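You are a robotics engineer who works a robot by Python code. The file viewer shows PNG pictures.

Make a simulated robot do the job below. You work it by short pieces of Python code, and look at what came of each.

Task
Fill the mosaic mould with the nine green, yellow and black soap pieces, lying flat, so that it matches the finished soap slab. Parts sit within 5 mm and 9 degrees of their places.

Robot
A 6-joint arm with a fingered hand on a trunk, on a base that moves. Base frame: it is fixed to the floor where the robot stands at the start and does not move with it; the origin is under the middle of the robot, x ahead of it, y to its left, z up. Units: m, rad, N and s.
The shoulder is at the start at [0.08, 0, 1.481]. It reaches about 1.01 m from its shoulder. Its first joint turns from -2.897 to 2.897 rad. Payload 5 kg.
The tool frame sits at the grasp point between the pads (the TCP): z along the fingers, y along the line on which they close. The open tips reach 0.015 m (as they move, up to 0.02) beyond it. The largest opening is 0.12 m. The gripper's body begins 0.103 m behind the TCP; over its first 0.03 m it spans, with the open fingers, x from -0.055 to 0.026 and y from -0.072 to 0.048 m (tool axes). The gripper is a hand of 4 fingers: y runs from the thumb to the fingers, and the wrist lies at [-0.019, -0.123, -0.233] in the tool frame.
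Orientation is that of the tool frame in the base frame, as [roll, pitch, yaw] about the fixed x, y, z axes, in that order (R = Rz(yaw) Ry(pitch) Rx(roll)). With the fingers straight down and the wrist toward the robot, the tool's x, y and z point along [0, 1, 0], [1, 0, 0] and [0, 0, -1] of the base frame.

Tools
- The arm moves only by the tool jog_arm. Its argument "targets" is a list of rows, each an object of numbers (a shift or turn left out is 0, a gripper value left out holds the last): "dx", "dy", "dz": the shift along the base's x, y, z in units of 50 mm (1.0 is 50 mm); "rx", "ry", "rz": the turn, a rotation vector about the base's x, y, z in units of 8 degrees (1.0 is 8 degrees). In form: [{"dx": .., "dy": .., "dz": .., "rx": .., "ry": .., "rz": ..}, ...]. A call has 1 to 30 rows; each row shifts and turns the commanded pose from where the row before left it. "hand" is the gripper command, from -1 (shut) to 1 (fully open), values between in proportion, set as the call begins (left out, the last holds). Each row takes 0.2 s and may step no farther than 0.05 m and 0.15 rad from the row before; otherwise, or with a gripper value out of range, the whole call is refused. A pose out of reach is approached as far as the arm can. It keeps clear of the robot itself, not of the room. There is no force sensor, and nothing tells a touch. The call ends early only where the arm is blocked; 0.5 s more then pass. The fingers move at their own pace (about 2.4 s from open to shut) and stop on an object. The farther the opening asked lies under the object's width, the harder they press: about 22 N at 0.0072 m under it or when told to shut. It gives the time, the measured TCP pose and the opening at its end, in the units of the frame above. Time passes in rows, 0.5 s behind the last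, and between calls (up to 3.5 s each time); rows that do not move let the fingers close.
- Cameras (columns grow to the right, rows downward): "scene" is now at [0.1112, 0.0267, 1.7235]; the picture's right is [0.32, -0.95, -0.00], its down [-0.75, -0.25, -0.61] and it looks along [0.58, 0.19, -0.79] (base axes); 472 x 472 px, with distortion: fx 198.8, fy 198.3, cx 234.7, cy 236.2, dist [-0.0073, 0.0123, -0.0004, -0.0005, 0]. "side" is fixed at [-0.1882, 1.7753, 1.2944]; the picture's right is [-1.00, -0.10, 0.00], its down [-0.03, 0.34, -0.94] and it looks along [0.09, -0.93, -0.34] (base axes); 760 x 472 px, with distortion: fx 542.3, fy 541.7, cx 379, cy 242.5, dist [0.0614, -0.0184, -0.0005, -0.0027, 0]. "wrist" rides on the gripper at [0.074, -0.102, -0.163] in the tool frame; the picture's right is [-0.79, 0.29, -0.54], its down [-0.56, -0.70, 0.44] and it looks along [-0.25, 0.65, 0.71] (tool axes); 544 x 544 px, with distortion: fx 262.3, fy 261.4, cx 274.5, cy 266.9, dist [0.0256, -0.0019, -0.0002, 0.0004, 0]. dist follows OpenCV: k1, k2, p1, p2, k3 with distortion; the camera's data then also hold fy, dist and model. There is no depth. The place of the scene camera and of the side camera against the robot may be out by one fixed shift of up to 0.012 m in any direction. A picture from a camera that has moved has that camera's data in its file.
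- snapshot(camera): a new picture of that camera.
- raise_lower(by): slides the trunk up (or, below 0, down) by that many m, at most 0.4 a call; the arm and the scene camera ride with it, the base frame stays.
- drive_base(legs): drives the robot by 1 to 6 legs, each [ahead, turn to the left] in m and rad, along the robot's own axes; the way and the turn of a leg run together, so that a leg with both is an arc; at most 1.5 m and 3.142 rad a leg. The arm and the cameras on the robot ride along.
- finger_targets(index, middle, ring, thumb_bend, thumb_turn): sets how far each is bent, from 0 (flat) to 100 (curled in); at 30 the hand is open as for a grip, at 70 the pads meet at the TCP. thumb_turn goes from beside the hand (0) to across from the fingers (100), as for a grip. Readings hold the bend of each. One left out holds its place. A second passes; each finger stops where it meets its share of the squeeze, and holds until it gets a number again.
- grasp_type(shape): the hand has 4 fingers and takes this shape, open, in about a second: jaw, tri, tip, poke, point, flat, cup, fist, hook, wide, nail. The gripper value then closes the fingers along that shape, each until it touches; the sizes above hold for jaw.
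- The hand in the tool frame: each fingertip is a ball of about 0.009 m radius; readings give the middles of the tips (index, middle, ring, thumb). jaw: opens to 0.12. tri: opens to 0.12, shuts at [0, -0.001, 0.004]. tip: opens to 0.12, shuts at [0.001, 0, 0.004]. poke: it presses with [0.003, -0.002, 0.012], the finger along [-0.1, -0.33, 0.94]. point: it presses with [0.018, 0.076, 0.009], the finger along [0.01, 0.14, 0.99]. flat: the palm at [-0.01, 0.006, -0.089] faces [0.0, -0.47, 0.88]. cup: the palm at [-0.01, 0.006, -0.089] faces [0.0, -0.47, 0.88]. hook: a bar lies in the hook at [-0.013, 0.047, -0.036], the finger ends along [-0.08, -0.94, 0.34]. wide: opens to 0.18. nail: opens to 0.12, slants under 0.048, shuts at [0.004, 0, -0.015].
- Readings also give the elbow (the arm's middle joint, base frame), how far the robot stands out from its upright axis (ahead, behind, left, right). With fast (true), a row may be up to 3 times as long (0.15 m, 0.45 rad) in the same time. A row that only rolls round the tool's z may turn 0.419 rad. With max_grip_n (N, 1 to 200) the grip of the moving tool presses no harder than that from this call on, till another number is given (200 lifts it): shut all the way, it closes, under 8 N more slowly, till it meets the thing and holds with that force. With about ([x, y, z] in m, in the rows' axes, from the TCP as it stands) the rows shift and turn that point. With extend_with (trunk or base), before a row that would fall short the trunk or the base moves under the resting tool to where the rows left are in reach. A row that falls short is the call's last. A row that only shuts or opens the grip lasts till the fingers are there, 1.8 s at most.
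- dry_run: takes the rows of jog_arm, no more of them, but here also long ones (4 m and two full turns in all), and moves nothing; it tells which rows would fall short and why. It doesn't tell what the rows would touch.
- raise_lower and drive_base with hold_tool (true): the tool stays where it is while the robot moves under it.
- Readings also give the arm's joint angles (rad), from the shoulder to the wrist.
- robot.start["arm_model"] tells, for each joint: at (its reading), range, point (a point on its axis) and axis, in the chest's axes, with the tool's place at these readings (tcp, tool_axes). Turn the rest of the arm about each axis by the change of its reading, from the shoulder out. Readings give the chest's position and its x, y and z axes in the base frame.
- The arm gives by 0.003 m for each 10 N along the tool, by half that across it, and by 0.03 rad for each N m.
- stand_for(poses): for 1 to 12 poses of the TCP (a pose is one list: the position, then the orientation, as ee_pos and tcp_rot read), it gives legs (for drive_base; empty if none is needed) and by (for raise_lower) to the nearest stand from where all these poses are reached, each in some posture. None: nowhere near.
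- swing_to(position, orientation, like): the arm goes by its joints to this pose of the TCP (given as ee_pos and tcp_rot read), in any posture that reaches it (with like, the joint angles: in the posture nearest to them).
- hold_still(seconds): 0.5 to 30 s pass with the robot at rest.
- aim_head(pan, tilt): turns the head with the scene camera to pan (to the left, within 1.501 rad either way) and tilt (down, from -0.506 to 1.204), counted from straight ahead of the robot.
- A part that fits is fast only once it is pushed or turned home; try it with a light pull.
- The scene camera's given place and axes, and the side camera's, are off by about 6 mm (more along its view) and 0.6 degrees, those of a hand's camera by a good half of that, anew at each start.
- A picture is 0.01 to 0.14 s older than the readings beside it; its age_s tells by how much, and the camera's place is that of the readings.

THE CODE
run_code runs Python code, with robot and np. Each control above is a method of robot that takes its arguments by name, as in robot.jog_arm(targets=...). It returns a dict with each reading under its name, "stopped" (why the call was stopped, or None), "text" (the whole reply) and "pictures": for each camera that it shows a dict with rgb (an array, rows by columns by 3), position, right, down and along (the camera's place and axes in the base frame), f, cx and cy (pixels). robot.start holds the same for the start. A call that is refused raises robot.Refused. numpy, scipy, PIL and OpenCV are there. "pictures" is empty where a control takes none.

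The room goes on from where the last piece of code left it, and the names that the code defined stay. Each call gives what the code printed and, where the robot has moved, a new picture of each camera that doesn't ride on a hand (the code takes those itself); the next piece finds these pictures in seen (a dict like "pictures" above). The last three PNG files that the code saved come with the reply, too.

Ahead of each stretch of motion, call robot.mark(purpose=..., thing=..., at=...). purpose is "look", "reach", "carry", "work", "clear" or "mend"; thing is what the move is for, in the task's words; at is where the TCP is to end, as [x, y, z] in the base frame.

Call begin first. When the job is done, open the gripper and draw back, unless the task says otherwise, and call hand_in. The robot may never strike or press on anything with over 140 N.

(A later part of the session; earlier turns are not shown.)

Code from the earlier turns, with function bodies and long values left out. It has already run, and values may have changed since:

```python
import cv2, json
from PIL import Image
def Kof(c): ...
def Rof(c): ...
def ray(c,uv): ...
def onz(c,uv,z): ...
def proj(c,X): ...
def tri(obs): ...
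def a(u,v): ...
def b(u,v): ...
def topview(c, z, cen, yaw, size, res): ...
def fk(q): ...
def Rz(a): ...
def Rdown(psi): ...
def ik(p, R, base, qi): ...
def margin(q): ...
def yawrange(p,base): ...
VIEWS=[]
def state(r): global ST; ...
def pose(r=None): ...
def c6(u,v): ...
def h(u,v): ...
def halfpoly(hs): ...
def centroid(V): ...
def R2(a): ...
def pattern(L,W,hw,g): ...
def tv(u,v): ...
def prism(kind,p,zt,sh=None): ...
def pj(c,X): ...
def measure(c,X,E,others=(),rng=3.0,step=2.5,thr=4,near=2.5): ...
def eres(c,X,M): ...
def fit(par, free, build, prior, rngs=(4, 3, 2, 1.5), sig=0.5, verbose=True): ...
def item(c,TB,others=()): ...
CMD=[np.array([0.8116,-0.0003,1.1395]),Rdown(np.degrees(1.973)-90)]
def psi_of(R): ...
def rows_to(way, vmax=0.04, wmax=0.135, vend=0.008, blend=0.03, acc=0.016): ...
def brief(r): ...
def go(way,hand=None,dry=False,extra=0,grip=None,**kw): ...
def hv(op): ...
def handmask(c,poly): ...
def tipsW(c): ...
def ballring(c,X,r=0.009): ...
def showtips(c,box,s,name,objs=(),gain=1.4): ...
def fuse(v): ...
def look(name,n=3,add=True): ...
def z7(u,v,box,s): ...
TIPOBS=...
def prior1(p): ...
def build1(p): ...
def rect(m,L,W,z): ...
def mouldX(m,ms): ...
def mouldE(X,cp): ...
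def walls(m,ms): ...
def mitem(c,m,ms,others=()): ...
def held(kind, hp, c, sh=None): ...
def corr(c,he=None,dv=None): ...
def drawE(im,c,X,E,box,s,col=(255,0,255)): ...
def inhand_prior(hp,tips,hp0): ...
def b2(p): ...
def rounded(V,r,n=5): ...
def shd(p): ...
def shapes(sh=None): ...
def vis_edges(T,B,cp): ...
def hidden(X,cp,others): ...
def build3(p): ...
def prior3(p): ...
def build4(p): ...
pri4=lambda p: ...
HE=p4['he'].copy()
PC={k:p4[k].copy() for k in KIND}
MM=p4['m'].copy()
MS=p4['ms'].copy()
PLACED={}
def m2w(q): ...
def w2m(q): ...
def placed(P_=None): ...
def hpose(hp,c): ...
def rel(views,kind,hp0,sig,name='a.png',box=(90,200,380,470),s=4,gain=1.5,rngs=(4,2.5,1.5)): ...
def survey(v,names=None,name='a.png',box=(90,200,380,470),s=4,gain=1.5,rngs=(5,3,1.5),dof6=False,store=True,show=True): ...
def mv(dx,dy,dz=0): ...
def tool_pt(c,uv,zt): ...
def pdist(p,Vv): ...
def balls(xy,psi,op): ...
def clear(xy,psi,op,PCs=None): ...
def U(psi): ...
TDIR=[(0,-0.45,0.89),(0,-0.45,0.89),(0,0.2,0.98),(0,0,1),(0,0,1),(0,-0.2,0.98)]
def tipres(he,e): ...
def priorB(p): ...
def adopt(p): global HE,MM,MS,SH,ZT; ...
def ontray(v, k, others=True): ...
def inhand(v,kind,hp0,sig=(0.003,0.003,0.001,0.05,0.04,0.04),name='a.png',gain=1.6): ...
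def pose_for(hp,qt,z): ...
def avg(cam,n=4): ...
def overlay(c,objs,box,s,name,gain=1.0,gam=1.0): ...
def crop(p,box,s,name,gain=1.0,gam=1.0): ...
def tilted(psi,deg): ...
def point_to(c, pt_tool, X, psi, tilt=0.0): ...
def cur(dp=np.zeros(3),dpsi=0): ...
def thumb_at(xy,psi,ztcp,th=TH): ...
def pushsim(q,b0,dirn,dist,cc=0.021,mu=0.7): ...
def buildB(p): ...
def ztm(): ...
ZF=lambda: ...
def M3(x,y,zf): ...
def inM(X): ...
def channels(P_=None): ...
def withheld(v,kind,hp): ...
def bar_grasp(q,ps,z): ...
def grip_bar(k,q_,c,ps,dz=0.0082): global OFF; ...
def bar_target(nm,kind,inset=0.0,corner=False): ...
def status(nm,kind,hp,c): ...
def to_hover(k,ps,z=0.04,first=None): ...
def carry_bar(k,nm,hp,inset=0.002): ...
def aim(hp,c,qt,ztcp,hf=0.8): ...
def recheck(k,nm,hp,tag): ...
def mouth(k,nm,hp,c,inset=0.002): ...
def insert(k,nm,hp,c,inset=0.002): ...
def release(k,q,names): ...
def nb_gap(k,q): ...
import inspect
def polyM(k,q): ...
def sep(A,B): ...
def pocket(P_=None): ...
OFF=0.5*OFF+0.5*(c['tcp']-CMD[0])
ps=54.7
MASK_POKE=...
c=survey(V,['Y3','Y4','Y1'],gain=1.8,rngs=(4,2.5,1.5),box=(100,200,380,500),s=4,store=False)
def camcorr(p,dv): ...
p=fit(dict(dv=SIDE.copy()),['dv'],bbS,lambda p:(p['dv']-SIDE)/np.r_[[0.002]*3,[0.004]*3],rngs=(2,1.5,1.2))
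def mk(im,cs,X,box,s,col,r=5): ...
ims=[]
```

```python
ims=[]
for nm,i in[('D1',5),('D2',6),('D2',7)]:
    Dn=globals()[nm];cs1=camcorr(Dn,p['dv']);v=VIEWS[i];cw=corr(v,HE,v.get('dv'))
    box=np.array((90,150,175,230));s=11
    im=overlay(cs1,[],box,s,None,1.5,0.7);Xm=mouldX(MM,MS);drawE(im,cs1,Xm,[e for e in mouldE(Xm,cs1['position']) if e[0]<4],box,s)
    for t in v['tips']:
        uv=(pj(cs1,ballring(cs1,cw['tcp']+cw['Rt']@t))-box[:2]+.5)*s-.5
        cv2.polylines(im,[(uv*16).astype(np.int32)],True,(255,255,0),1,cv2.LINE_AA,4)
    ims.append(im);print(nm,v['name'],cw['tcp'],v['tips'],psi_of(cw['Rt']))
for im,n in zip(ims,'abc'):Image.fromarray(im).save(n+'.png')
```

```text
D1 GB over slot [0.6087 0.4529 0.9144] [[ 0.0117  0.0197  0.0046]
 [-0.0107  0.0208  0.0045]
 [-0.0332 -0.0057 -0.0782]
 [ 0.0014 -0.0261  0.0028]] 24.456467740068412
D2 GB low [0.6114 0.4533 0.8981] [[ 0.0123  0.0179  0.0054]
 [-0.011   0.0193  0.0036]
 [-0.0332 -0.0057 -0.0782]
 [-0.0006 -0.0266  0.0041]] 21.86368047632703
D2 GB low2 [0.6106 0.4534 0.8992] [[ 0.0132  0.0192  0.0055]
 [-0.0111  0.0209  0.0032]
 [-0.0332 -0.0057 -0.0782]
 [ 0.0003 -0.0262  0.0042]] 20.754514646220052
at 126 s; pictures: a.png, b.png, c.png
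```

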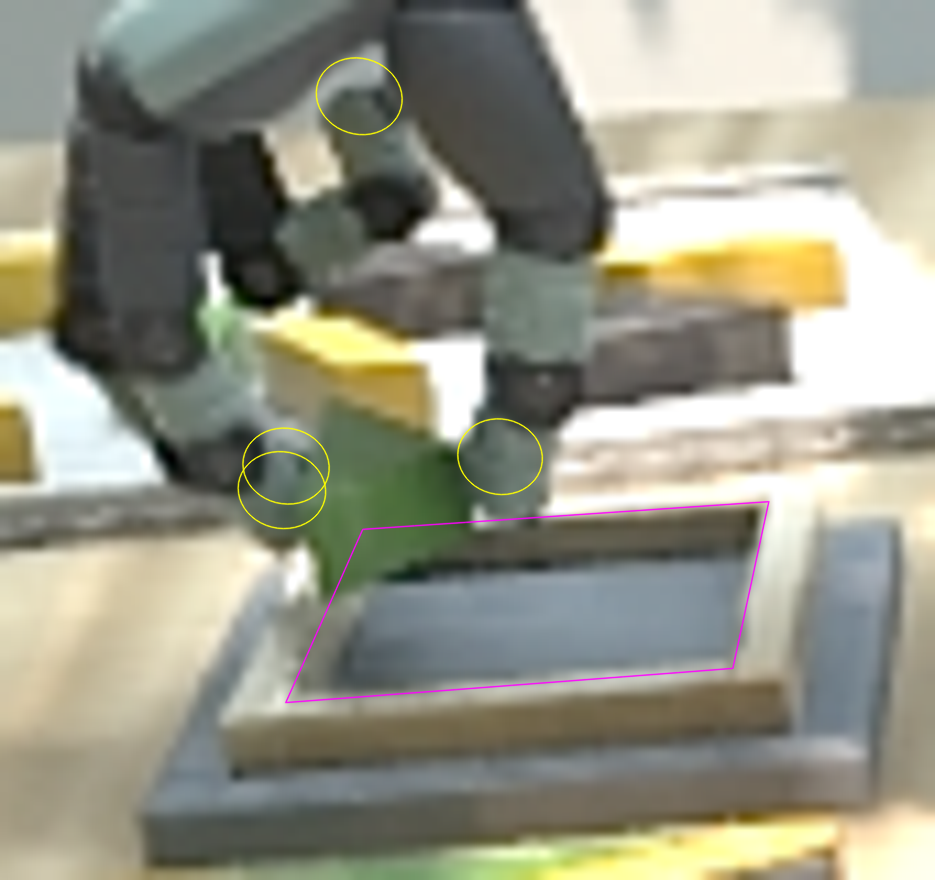

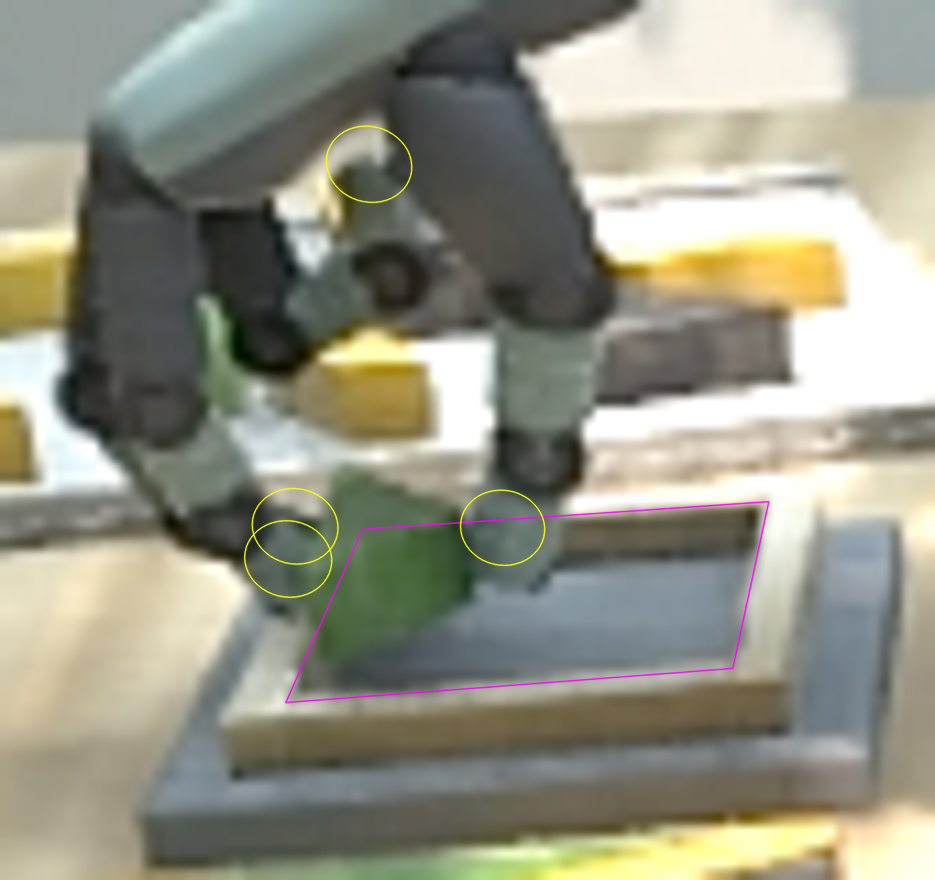

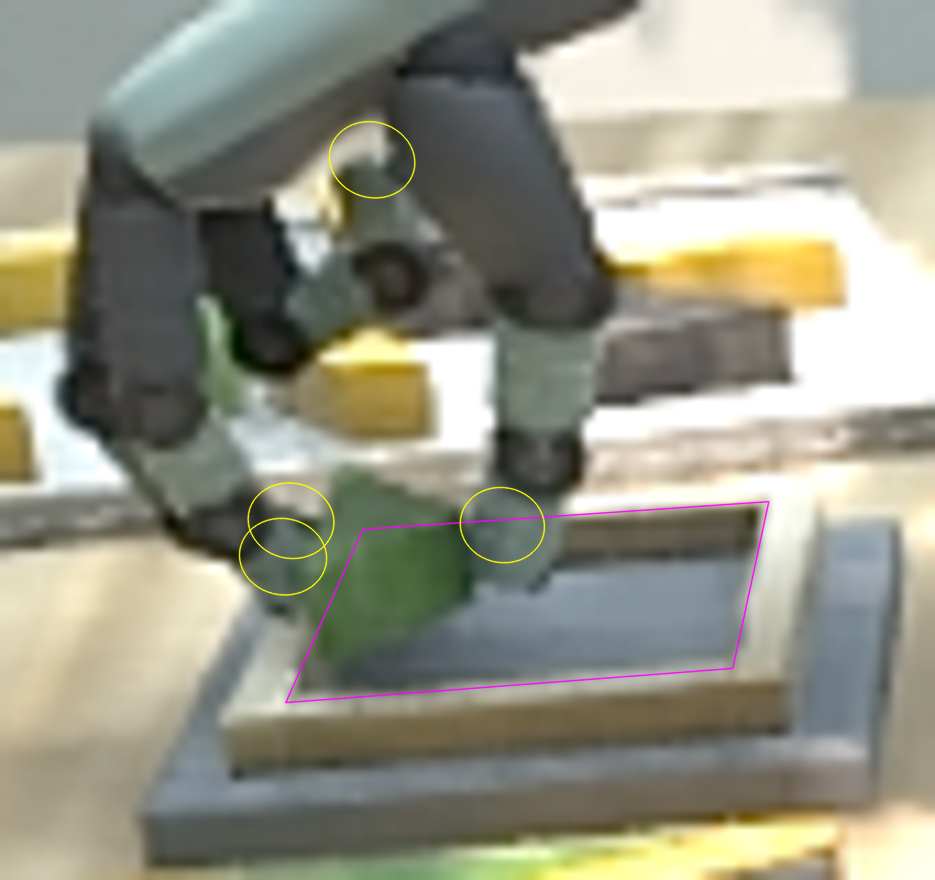

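```python
r=robot.snapshot(camera='wrist');print({k:v for k,v in r.items() if k!='pictures'})
```

```text
{'stopped': None, 'text': 'taken', 'taken': ''}
at 126 s; pictures: none, as the robot has not moved
```

```python
TIP=np.array([0.0043,0.0072,0.014])
tg=point_to(c,TIP,M3(-0.9,0.8,22.6+9+3.5),ps,0.0)
print((tg[0]-CMD[0])*1000)
robot.mark(purpose='reach',thing='yellow soap pieces round the centre pocket',at=[*map(float,tg[0])])
r=go([tg],acc=0.006,vend=0.004)
V=look('poke low',6,add=False);handmask(V,MASK_POKE)
c=survey(V,['Y3'],gain=1.8,rngs=(4,2.5,1.5),box=(100,200,380,500),s=4,store=False,show=False)
print('act-cmd',(c['tcp']-CMD[0])*1000,'tip in mould',inM(c['tcp']+c['Rt']@TIP),'by reading',inM(c['tcp']+c['Rt']@(c['tips'][0]+[0,-0.0015,0.006])))
def sideview(c,name='b.png',box=(105,160,165,225),s=16,pts=None):
    Sd=avg('side',12);cs=camcorr(Sd,p_side);box=np.array(box)
    im=overlay(cs,[],box,s,None,1.4,0.8)
    for k,(T,B) in placed().items():
        uv=(pj(cs,T)-box[:2]+.5)*s-.5;cv2.polylines(im,[(uv*16).astype(np.int32)],True,(255,0,0),1,cv2.LINE_AA,4)
    for X_,col in pts or []:
        uv=(pj(cs,ballring(cs,X_))-box[:2]+.5)*s-.5
        cv2.polylines(im,[(uv*16).astype(np.int32)],True,col,1,cv2.LINE_AA,4)
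    Image.fromarray(im).save(name);return cs
p_side=p['dv'].copy()
cs=sideview(c,pts=[(c['tcp']+c['Rt']@TIP,(255,0,255))]+[(c['tcp']+c['Rt']@(t+[0,-0.0015,0.006]),(255,255,0)) for t in c['tips']])
crop(c,(205,255,325,385),8,'a.png',2.2,0.7)
```

```text
[ -3.9271  -8.1572 -12.9054]
t 126.7 stopped None pos [0.5803 0.4356 0.9123] err mm [-0.6  0.1 -0.3] rot err deg [ 0.05  0.03 -0.26] open 0.0
  tips [[0.0046, 0.0009, 0.0036], [-0.0123, -0.0034, -0.0559], [-0.0317, -0.0079, -0.0655], [0.0077, -0.0037, -0.0479]] bend [71.0, 93.0, 95.0, 100.0, 100.0] q [-0.335, 0.031, 0.0, 1.862, 0.134, -1.26, -0.213] chest z 1.48
n 886 median px 0.149 cost 48.5
Y3 [-39.89 -23.72] -149.06  sd [0.34 0.19] 0.33
act-cmd [-0.4344  0.7873  1.141 ] tip in mould [-1.7  1.4 35.9] by reading [ 2.1 -5.4 40.3]
at 127 s; pictures: scene, side, b.png, a.png
```

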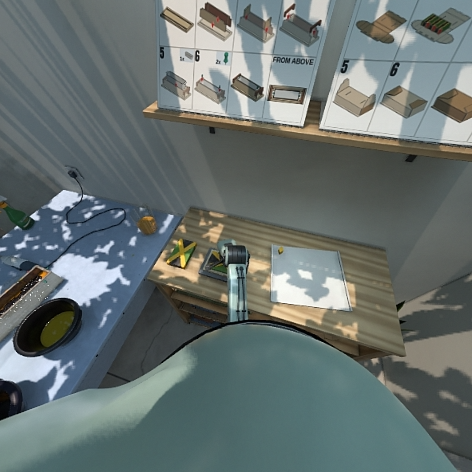

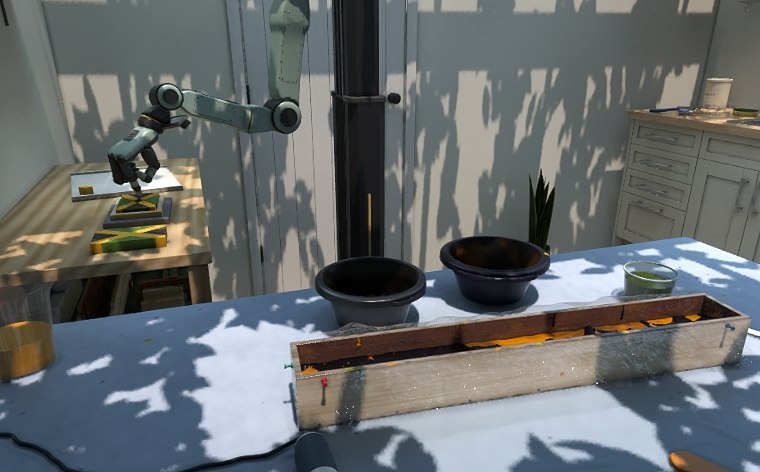

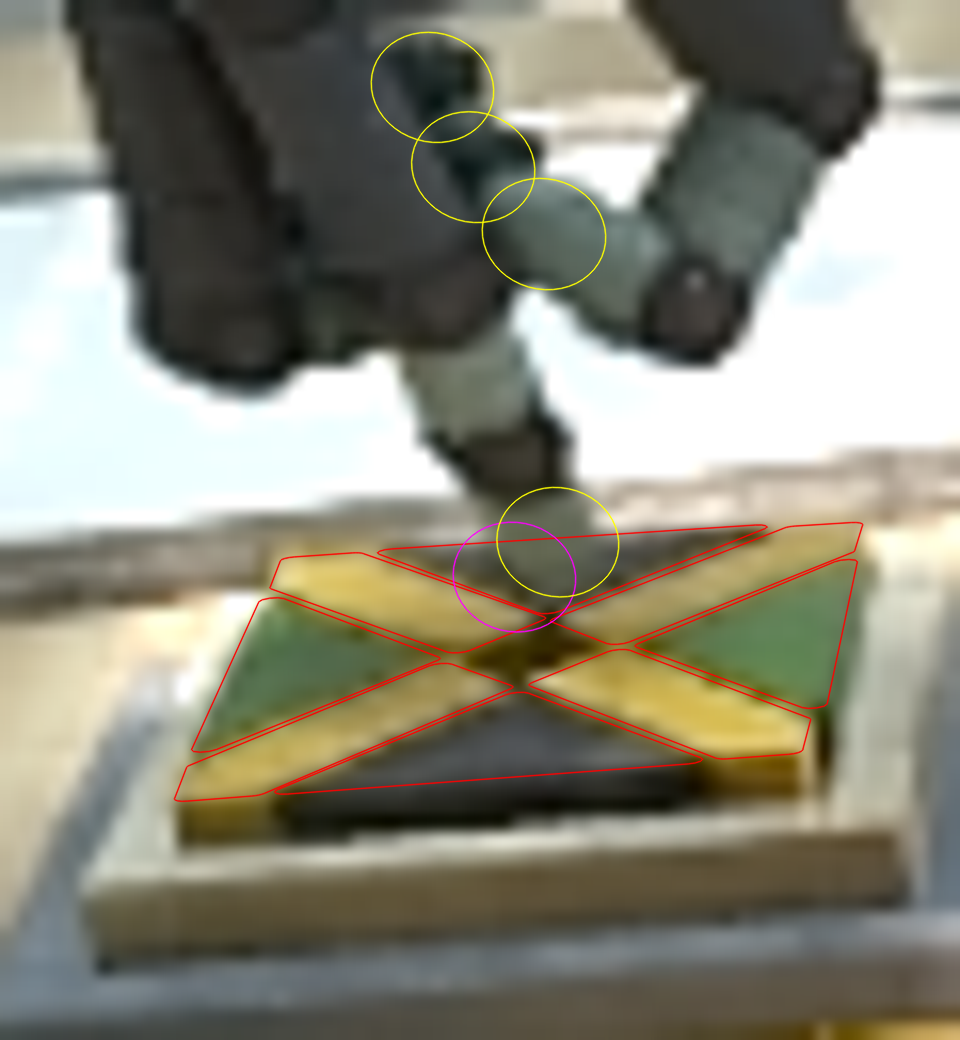

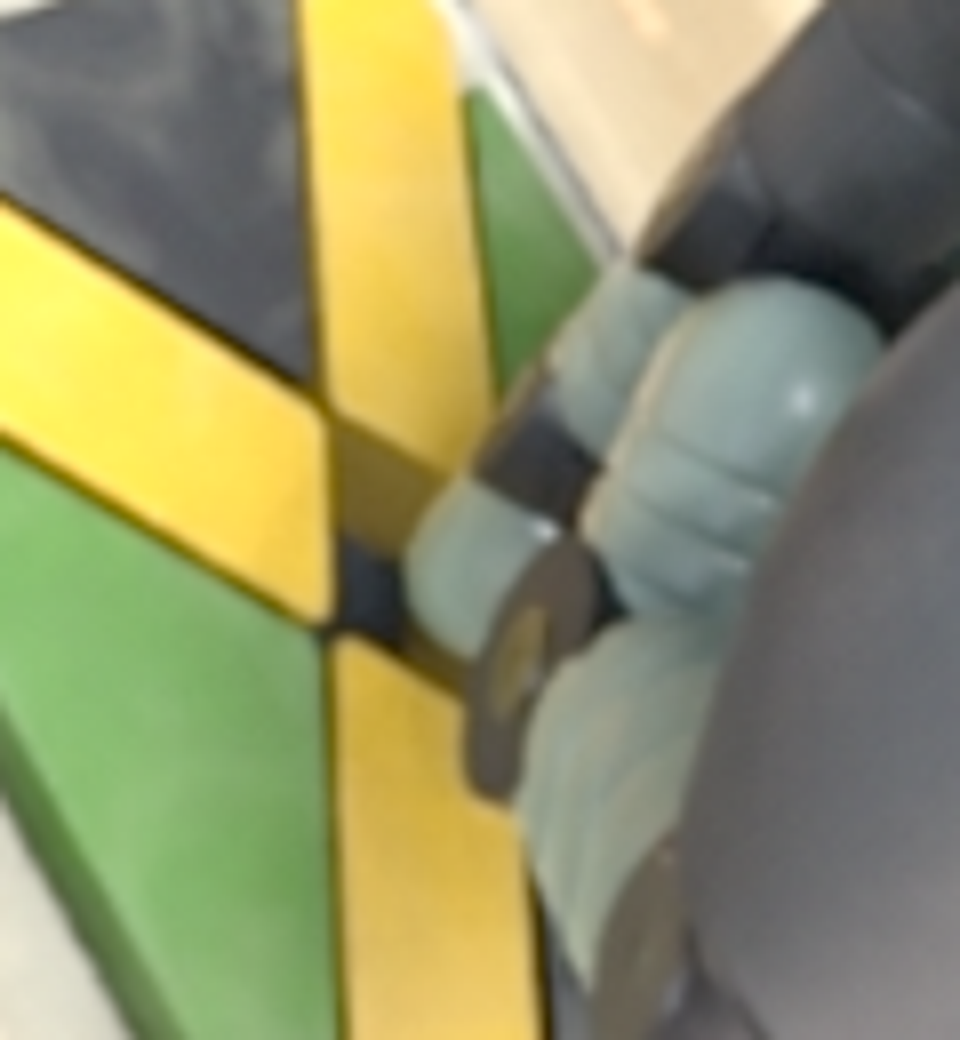

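```python
uw=z7(500,570,(205,255),8);us=z7(540,548,(105,160),16)
X,res=tri([(c,uw),(cs,us)]);print('index tool',((X-c['tcp'])@c['Rt']*1000).round(1),res,'reading',c['tips'][0]*1000,inM(X))
for zt in(0.008,0.0095,0.011):
    t=tool_pt(c,uw,zt);print(zt,(t*1000).round(1),inM(c['tcp']+c['Rt']@t))
box=np.array((235,290,300,355));s=15
im=overlay(c,list(placed().values()),box,s,None,2.2,0.7)
for X_,col in[(X,(255,0,255)),(c['tcp']+c['Rt']@(c['tips'][0]+[0,-0.0015,0.006]),(255,255,0))]:
    uv=(pj(c,ballring(c,X_))-box[:2]+.5)*s-.5
    cv2.polylines(im,[(uv*16).astype(np.int32)],True,col,1,cv2.LINE_AA,4)
Image.fromarray(im).save('a.png');print(V['age_s'],V['dv']*1000)
```

```text
index tool [ 2.1  1.4 10.7] [array([-0.1,  0.1]), array([-0., -0.])] reading [4.6 0.9 3.6] [ 3.2 -2.4 39.3]
0.008 [ 3.2 -0.1  8. ] [ 3.  -4.2 41.9]
0.0095 [2.6 0.8 9.5] [ 3.1 -3.1 40.4]
0.011 [ 1.9  1.7 11. ] [ 3.2 -2.  38.9]
0.106 [-0.028   0.5698  0.8432 -2.7202  0.9409 -0.3657]
at 127 s; pictures: a.png
```

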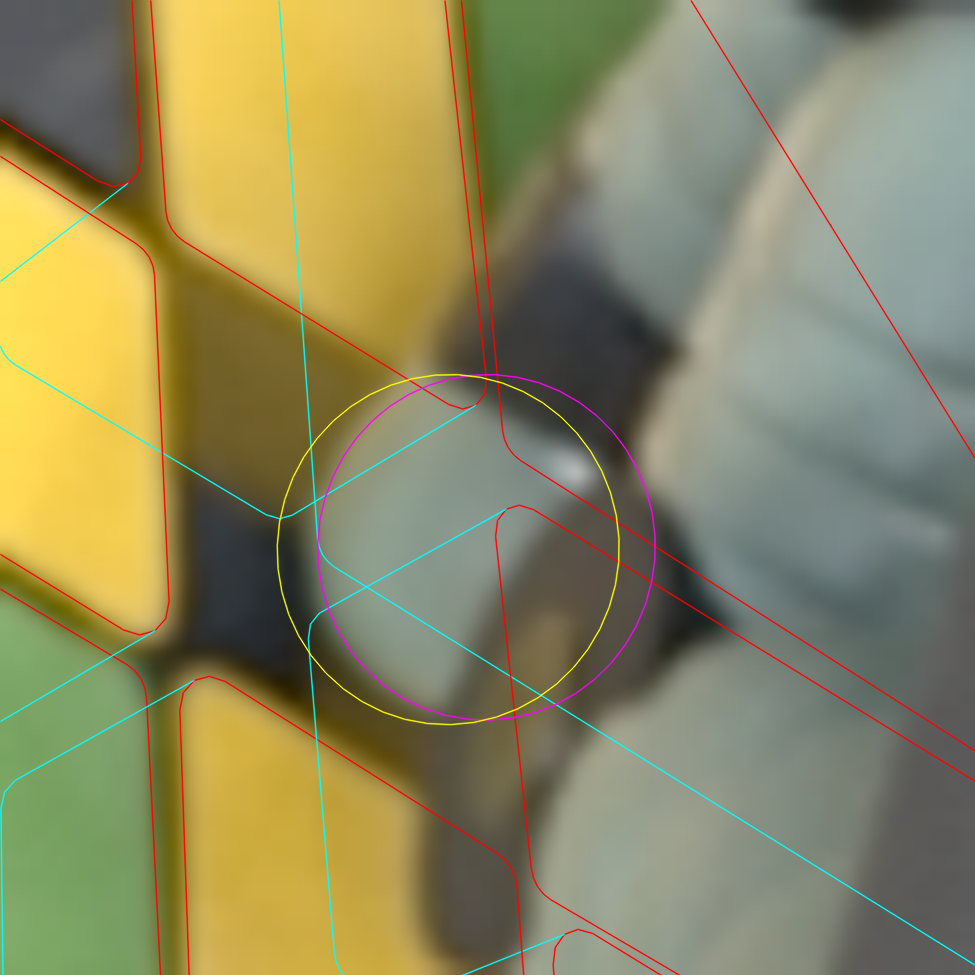

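```python
TIP=np.array([0.0026,0.0008,0.010])
c_=dict(c);c_['tcp']=c['tcp']-0.4*((c['tcp']-CMD[0])-OFF)
t1=point_to(c_,TIP,M3(-0.9,0.8,35),ps,0.0);t2=point_to(c_,TIP,M3(-0.9,0.8,21.8),ps,0.0)
robot.mark(purpose='reach',thing='yellow soap pieces round the centre pocket',at=[*map(float,t2[0])])
r=go([t1,t2],acc=0.004,vend=0.003,vmax=0.006,blend=0.003)
def pokelook(name,names,store=True):
    V=look(name,6,add=False);handmask(V,MASK_POKE2)
    c=survey(V,names,gain=1.8,rngs=(5,2.5,1.5),box=(110,180,350,460),s=4,store=store,name='b.png')
    tp=c['tcp']+c['Rt']@(c['tips'][0]+TIP-[0.0046,0.0009,0.0036])
    print('act-cmd',((c['tcp']-CMD[0])*1000).round(1),'tip in mould',inM(c['tcp']+c['Rt']@TIP),'by reading',inM(tp))
    box=np.array((230,285,300,360));s=14
    im=overlay(c,list(placed().values()),box,s,None,2.2,0.7)
    uv=(pj(c,ballring(c,tp))-box[:2]+.5)*s-.5;cv2.polylines(im,[(uv*16).astype(np.int32)],True,(255,0,255),1,cv2.LINE_AA,4)
    Image.fromarray(im).save('a.png');return V,c
MASK_POKE2=[(350,200),(330,220),(296,260),(278,285),(252,315),(252,335),(260,345),(262,360),(275,385),(290,400),(320,398),(395,350),(430,450),(480,490),(544,510),(544,250),(400,200)]
V,c=pokelook('poke in',['Y3','Y4','Y1'])
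```

```text
t 128.0 stopped None pos [0.5832 0.4405 0.8945] err mm [ 0.2 -0.5 -0. ] rot err deg [ 0.05  0.03 -0.26] open 0.0
  tips [[0.0046, 0.0009, 0.0036], [-0.0123, -0.0034, -0.0559], [-0.0331, -0.0086, -0.0662], [0.0079, -0.0041, -0.0491]] bend [71.0, 93.0, 95.0, 100.0, 100.0] q [-0.342, 0.037, 0.0, 1.801, 0.133, -1.206, -0.215] chest z 1.48
n 993 median px 0.165 cost 57.8
Y3 [-39.75 -23.67] -149.07  sd [0.24 0.15] 0.29
Y4 [ 38.44 -24.24] -32.58  sd [0.22 0.15] 0.29
Y1 [-40.46  25.22] 149.65  sd [0.52 0.32] 0.66
act-cmd [-0.3  0.3  0.7] tip in mould [-0.7  0.9 21.5] by reading [-0.7  0.9 21.5]
at 128 s; pictures: scene, side, b.png, a.png
```

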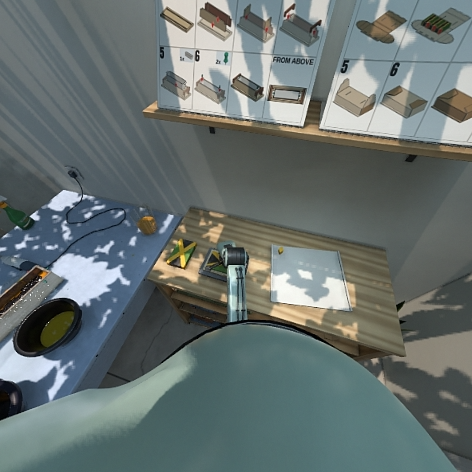

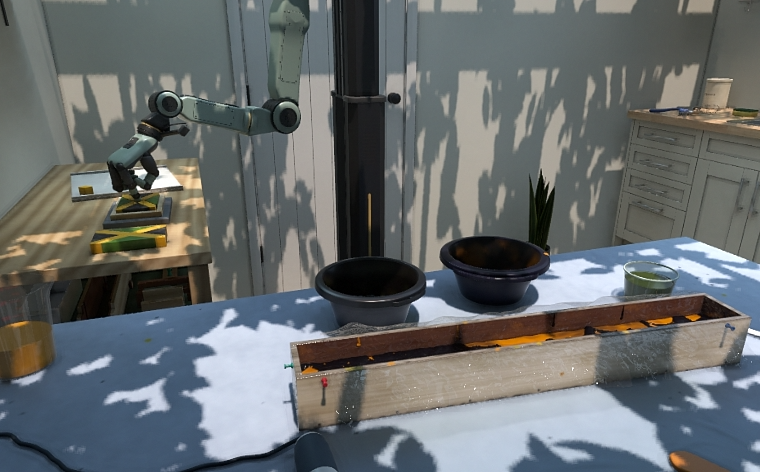

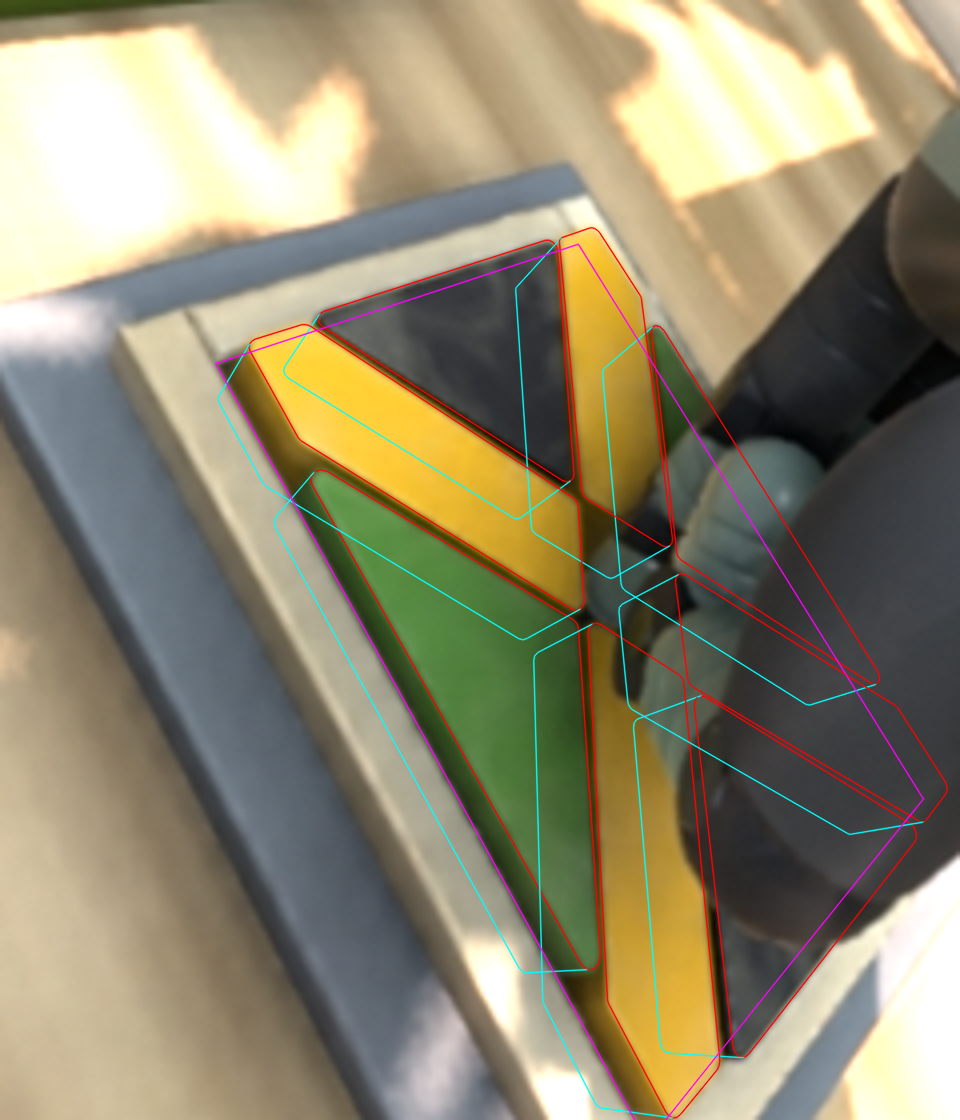

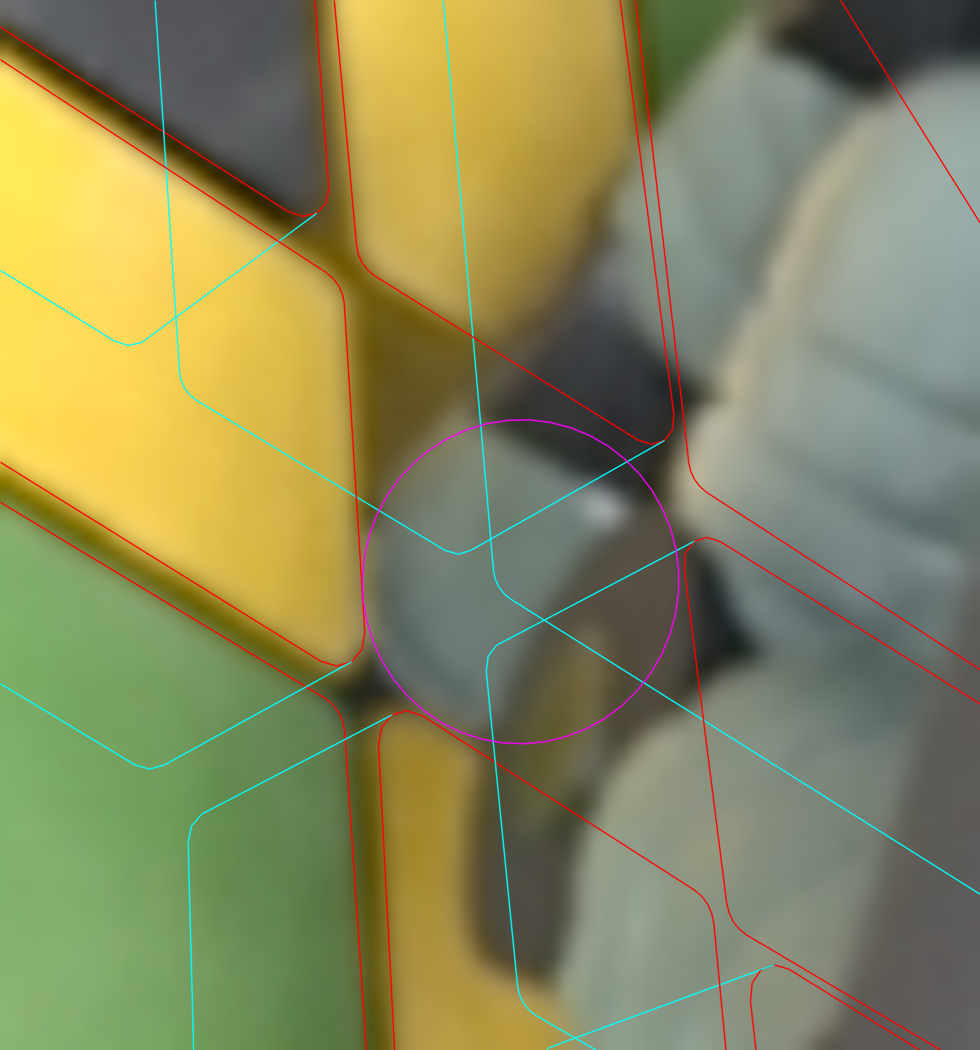

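```python
def ab(a_,b_): return np.array([(a_-b_)/1.042,-(a_+b_)/1.707])
p0=CMD[0].copy();m0=np.array([-0.7,0.9])
seq=[(2.5,-0.3),(5.2,-0.3),(6.6,-0.3),(6.6,-0.3),(2.8,0.0),(0.8,2.2),(0.6,5.0),(0.6,6.6),(0.6,6.6),(0.3,2.0),(0.2,-2.5),(0.2,-5.2),(0.2,-6.3),(0.2,-6.3),(0.2,-2.5),(0.2,0.3)]
rows=[];pp=p0.copy()
for a_,b_ in seq:
    q=p0+mv(*(ab(a_,b_)-m0));dp=(q-pp)/0.05;rows.append(dict(dx=float(dp[0]),dy=float(dp[1]),dz=0.0));pp=q
robot.mark(purpose='work',thing='yellow soap pieces round the centre pocket',at=[*map(float,pp)])
r=state(robot.jog_arm(targets=rows));CMD[0]=pp;brief(r)
V,c=pokelook('poke done',['Y3','Y4','Y1','GA','KB'])
```

```text
t 131.5 stopped None pos [0.581  0.4392 0.8952] err mm [-1.1 -0.8  0.7] rot err deg [-0.01 -0.06 -0.26] open 0.0
  tips [[0.004, 0.0001, 0.0043], [-0.0123, -0.0034, -0.0559], [-0.0331, -0.0086, -0.0662], [0.0079, -0.0041, -0.0491]] bend [71.0, 93.0, 95.0, 100.0, 100.0] q [-0.34, 0.031, 0.0, 1.806, 0.131, -1.206, -0.215] chest z 1.48
n 914 median px 0.141 cost 37.8
Y3 [-41.12 -25.47] -149.03  sd [0.28 0.17] 0.4
Y4 [ 40.77 -25.59] -30.54  sd [0.22 0.14] 0.28
Y1 [-40.37  25.2 ] 149.59  sd [0.52 0.31] 0.67
GA [ -0.83 -35.61] 90.19  sd [0.45 0.09] 0.18
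KB [-57.51   1.37] 0.36  sd [0.18 0.19] 0.44
act-cmd [ 0.4 -0.4  0.7] tip in mould [ 0.8  0.  21.5] by reading [ 1.7 -0.4 20.8]
at 132 s; pictures: scene, side, b.png, a.png
```

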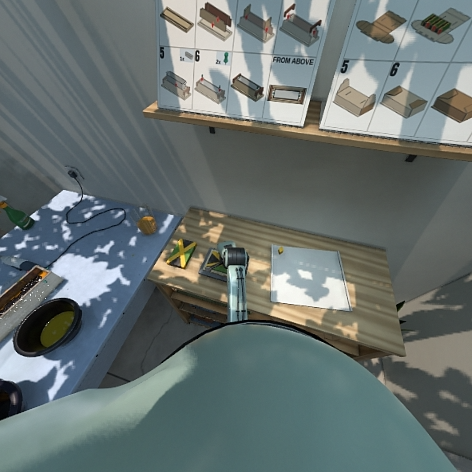

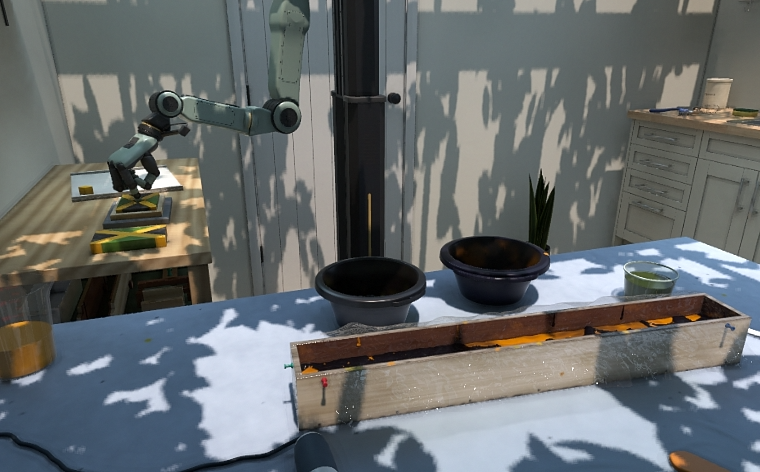

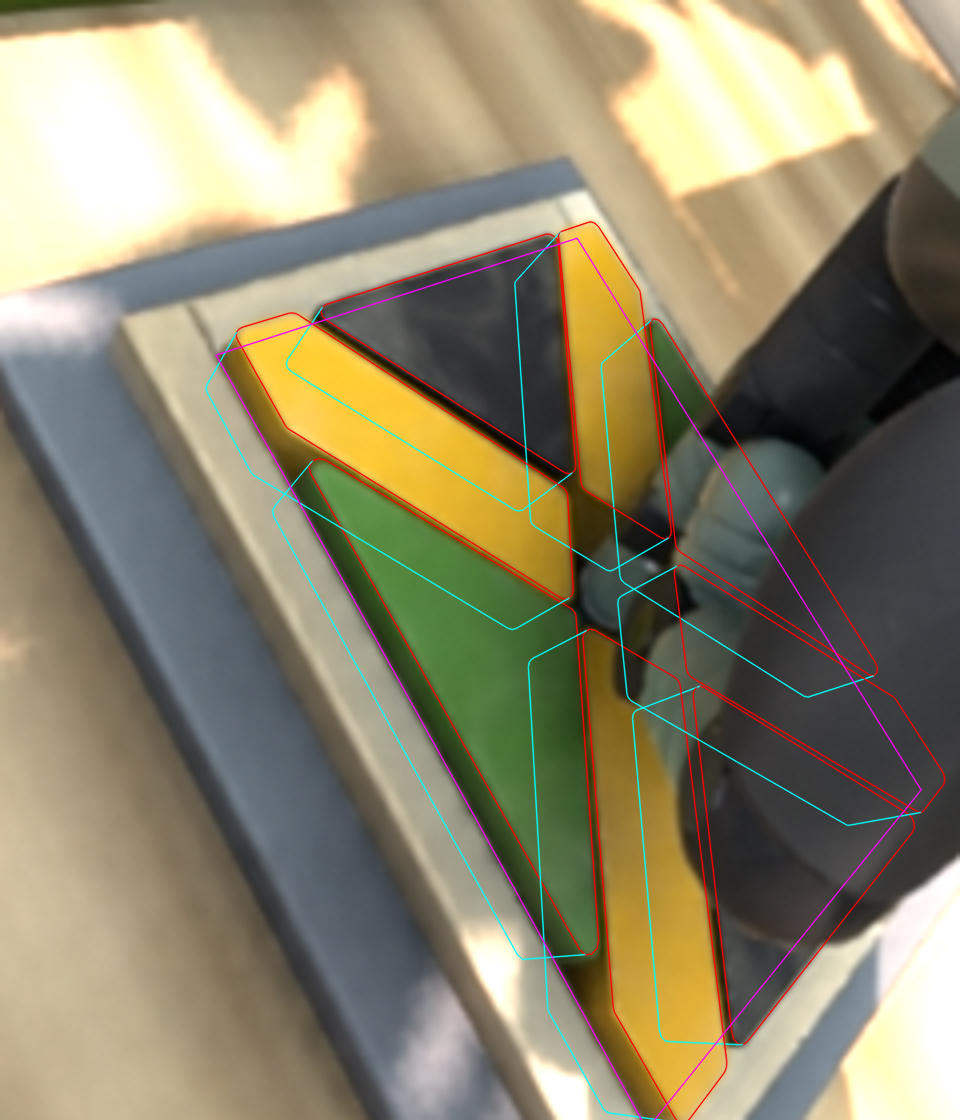

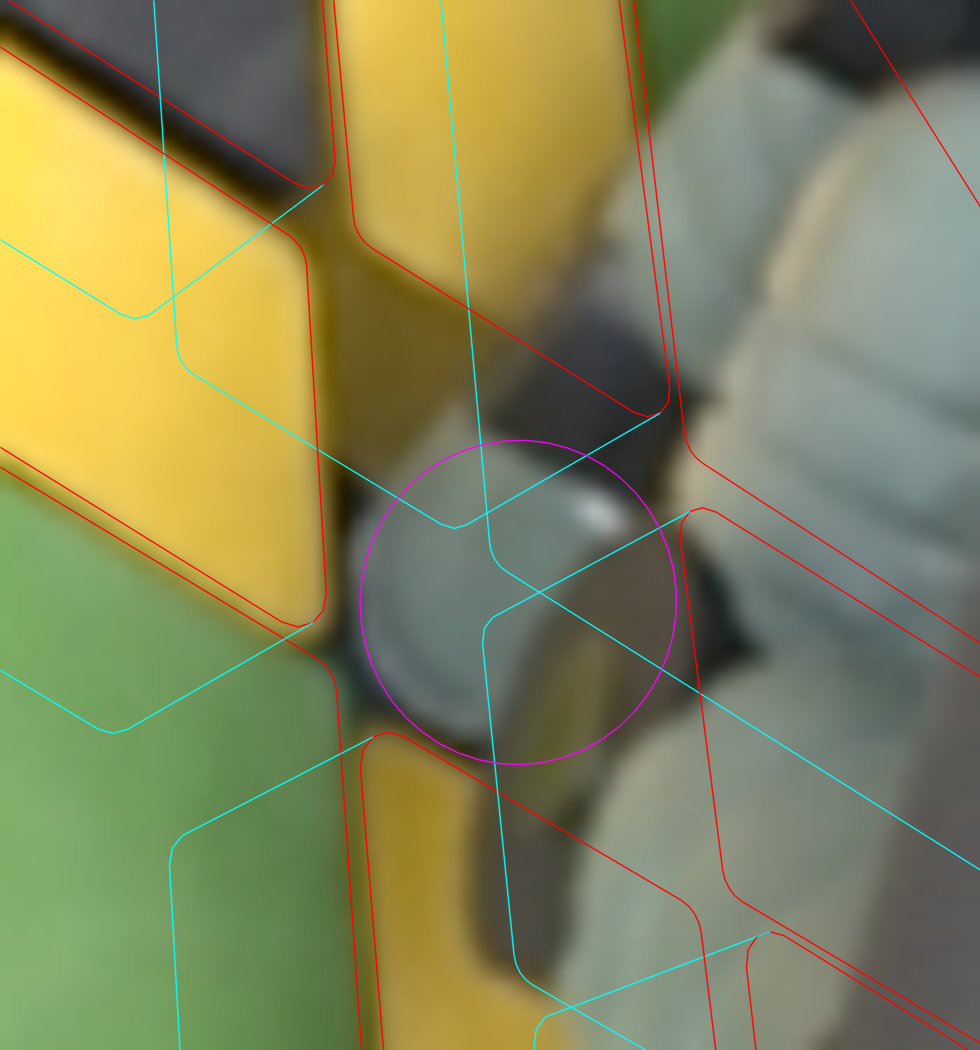

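```python
p=CMD[0].copy();dirC=np.r_[PC['C'][:2]-p[:2],0];dirC/=np.linalg.norm(dirC)
e=p+dirC*0.03+[0,0,0.055]
robot.mark(purpose='clear',thing='yellow soap pieces round the centre pocket',at=[*map(float,e)])
r=go([(p+[0,0,0.034],ps),(e,ps+3)],acc=0.007,vend=0.012,blend=0.018)
r=state(robot.grasp_type(shape='tip'));brief(r)
V=look('tip open',8,add=False)
crop(V,(0,0,544,544),2,'a.png',1.8,0.8)
```

```text
t 133.0 stopped None pos [0.6071 0.4236 0.9499] err mm [-0.2 -0.1  0.4] rot err deg [ 0.05 -0.1   0.12] open 0.0
  tips [[0.004, 0.0001, 0.0043], [-0.0123, -0.0034, -0.0559], [-0.0331, -0.0086, -0.0662], [0.0079, -0.0041, -0.0491]] bend [71.0, 93.0, 95.0, 100.0, 100.0] q [-0.25, 0.091, 0.0, 1.902, 0.215, -1.381, -0.33] chest z 1.48
t 133.9 stopped None pos [0.6069 0.4237 0.9495] err mm [-0.4 -0.  -0. ] rot err deg [ 0.05 -0.1   0.12] open 0.1122
  tips [[-0.0001, 0.0662, 0.0043], [-0.0123, -0.0034, -0.0559], [-0.0331, -0.0086, -0.0662], [-0.0002, -0.0651, 0.0026]] bend [31.0, 93.0, 95.0, 33.0, 98.0] q [-0.251, 0.091, 0.0, 1.902, 0.213, -1.381, -0.328] chest z 1.48
at 134 s; pictures: scene, side, a.png
```

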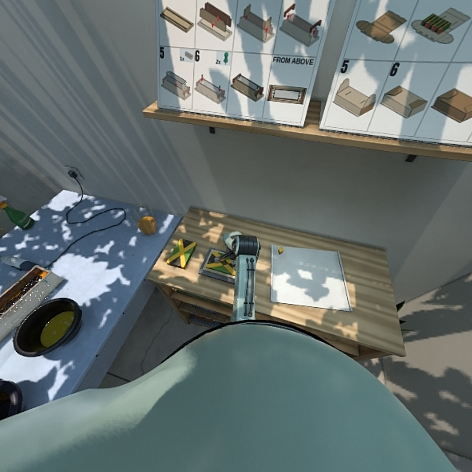

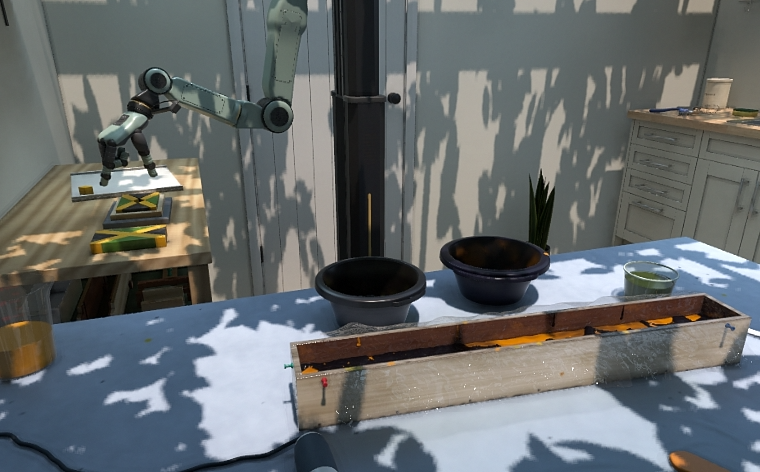

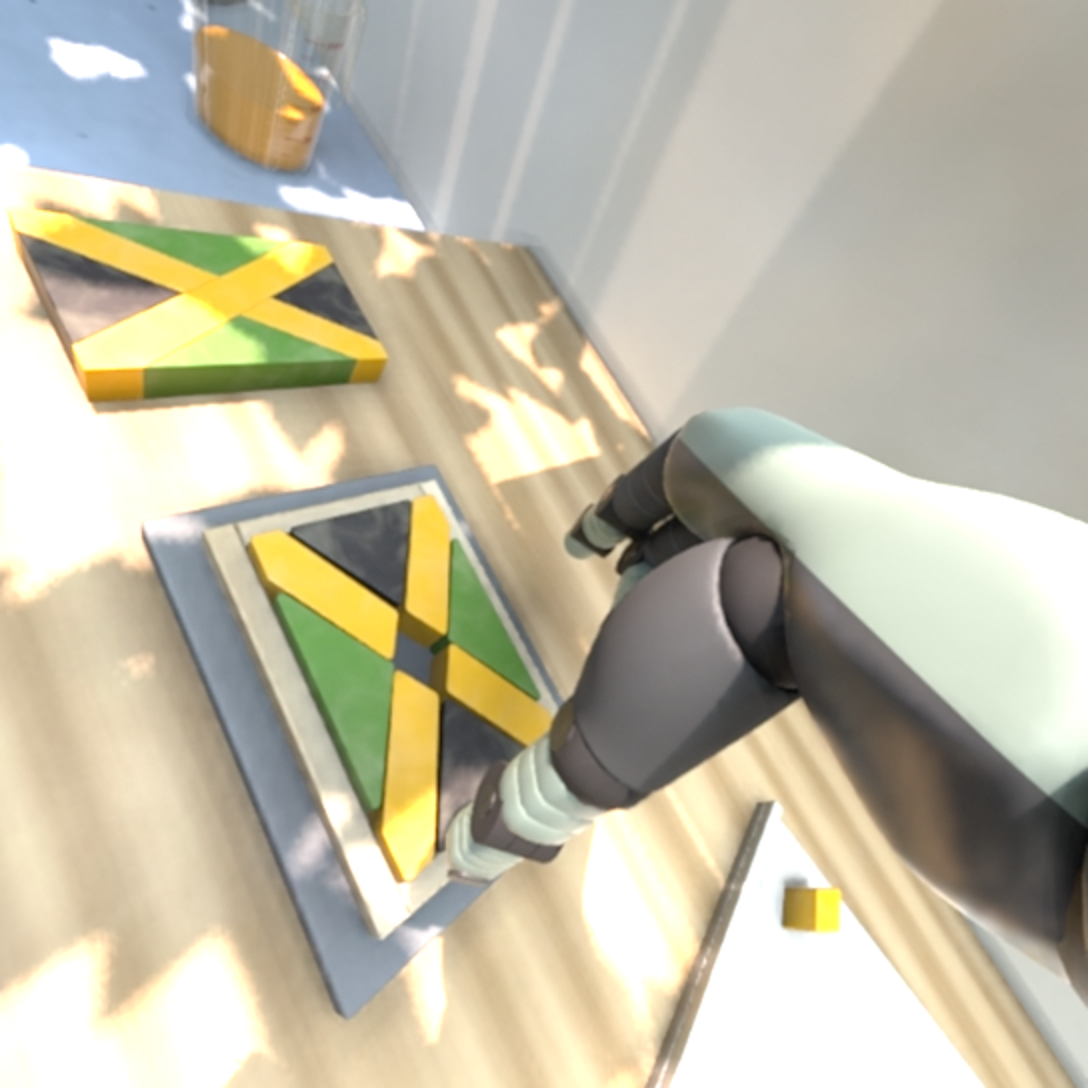

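```python
MASK_TO=[(350,200),(330,220),(278,262),(280,285),(300,285),(285,340),(268,368),(238,380),(218,415),(220,442),(250,446),(285,432),(320,405),(395,350),(430,450),(480,490),(544,510),(544,250),(400,200)]
handmask(V,MASK_TO)
PLACED['Y2']=np.array([0.041,0.0255,0.55])
c=survey(V,None,gain=1.8,rngs=(3,2,1.5),box=(110,220,300,460),s=5,store=True,name='a.png')
Vopen=V
overlay(c,list(placed().values()),(175,290,245,365),14,'b.png',2.2,0.8)
qC=pocket();channels()
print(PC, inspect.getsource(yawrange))
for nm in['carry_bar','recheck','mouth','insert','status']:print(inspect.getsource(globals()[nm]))
```

```text
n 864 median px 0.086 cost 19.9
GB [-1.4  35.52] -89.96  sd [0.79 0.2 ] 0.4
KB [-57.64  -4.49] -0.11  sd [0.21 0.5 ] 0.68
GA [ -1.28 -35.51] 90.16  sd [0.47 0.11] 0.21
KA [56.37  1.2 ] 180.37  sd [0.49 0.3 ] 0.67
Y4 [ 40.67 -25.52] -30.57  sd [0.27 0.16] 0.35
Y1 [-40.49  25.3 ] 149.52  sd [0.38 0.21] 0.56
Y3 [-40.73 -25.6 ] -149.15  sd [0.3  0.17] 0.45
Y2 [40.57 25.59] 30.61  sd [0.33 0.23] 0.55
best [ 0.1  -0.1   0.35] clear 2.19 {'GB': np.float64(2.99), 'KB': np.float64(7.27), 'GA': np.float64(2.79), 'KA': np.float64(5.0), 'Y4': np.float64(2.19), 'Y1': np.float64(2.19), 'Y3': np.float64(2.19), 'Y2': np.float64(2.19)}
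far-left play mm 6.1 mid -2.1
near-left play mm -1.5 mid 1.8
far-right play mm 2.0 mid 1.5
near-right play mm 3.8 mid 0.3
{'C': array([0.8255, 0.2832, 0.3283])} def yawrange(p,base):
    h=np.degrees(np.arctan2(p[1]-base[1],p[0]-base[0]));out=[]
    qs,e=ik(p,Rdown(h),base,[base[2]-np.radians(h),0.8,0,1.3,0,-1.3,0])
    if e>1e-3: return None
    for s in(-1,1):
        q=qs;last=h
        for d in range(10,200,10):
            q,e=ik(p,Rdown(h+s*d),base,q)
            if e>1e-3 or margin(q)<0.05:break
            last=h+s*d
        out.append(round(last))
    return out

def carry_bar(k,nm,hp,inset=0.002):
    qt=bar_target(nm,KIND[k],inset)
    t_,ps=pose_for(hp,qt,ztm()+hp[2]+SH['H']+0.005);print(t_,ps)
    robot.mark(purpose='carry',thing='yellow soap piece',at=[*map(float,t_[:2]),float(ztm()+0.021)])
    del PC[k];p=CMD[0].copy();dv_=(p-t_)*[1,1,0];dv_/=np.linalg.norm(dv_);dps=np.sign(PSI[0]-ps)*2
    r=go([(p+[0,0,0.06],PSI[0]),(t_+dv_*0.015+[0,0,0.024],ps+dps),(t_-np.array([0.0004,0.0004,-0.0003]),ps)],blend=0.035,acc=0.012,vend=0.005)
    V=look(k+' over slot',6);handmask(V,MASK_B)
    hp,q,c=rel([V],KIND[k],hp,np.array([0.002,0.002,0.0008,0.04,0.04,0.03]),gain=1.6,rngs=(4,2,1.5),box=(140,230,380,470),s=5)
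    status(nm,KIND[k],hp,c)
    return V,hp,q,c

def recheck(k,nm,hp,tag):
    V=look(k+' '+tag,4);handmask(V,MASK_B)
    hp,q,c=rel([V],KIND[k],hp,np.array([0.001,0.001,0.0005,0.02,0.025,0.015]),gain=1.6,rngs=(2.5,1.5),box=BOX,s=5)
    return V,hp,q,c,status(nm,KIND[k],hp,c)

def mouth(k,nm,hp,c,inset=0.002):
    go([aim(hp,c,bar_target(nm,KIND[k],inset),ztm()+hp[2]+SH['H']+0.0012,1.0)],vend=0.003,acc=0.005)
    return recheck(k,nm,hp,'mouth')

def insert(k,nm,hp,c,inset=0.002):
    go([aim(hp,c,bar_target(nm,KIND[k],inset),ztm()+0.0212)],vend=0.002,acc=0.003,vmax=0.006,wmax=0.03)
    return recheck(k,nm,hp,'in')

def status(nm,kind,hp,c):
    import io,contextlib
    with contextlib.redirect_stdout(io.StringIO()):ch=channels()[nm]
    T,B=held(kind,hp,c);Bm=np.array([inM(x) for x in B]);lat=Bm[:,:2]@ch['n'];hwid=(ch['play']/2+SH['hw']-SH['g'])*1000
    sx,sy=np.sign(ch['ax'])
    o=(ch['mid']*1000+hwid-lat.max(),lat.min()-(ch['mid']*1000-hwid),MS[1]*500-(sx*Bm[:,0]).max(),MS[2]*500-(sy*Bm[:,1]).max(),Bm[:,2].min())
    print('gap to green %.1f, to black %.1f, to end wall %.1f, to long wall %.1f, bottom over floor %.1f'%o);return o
at 134 s; pictures: a.png, b.png
```

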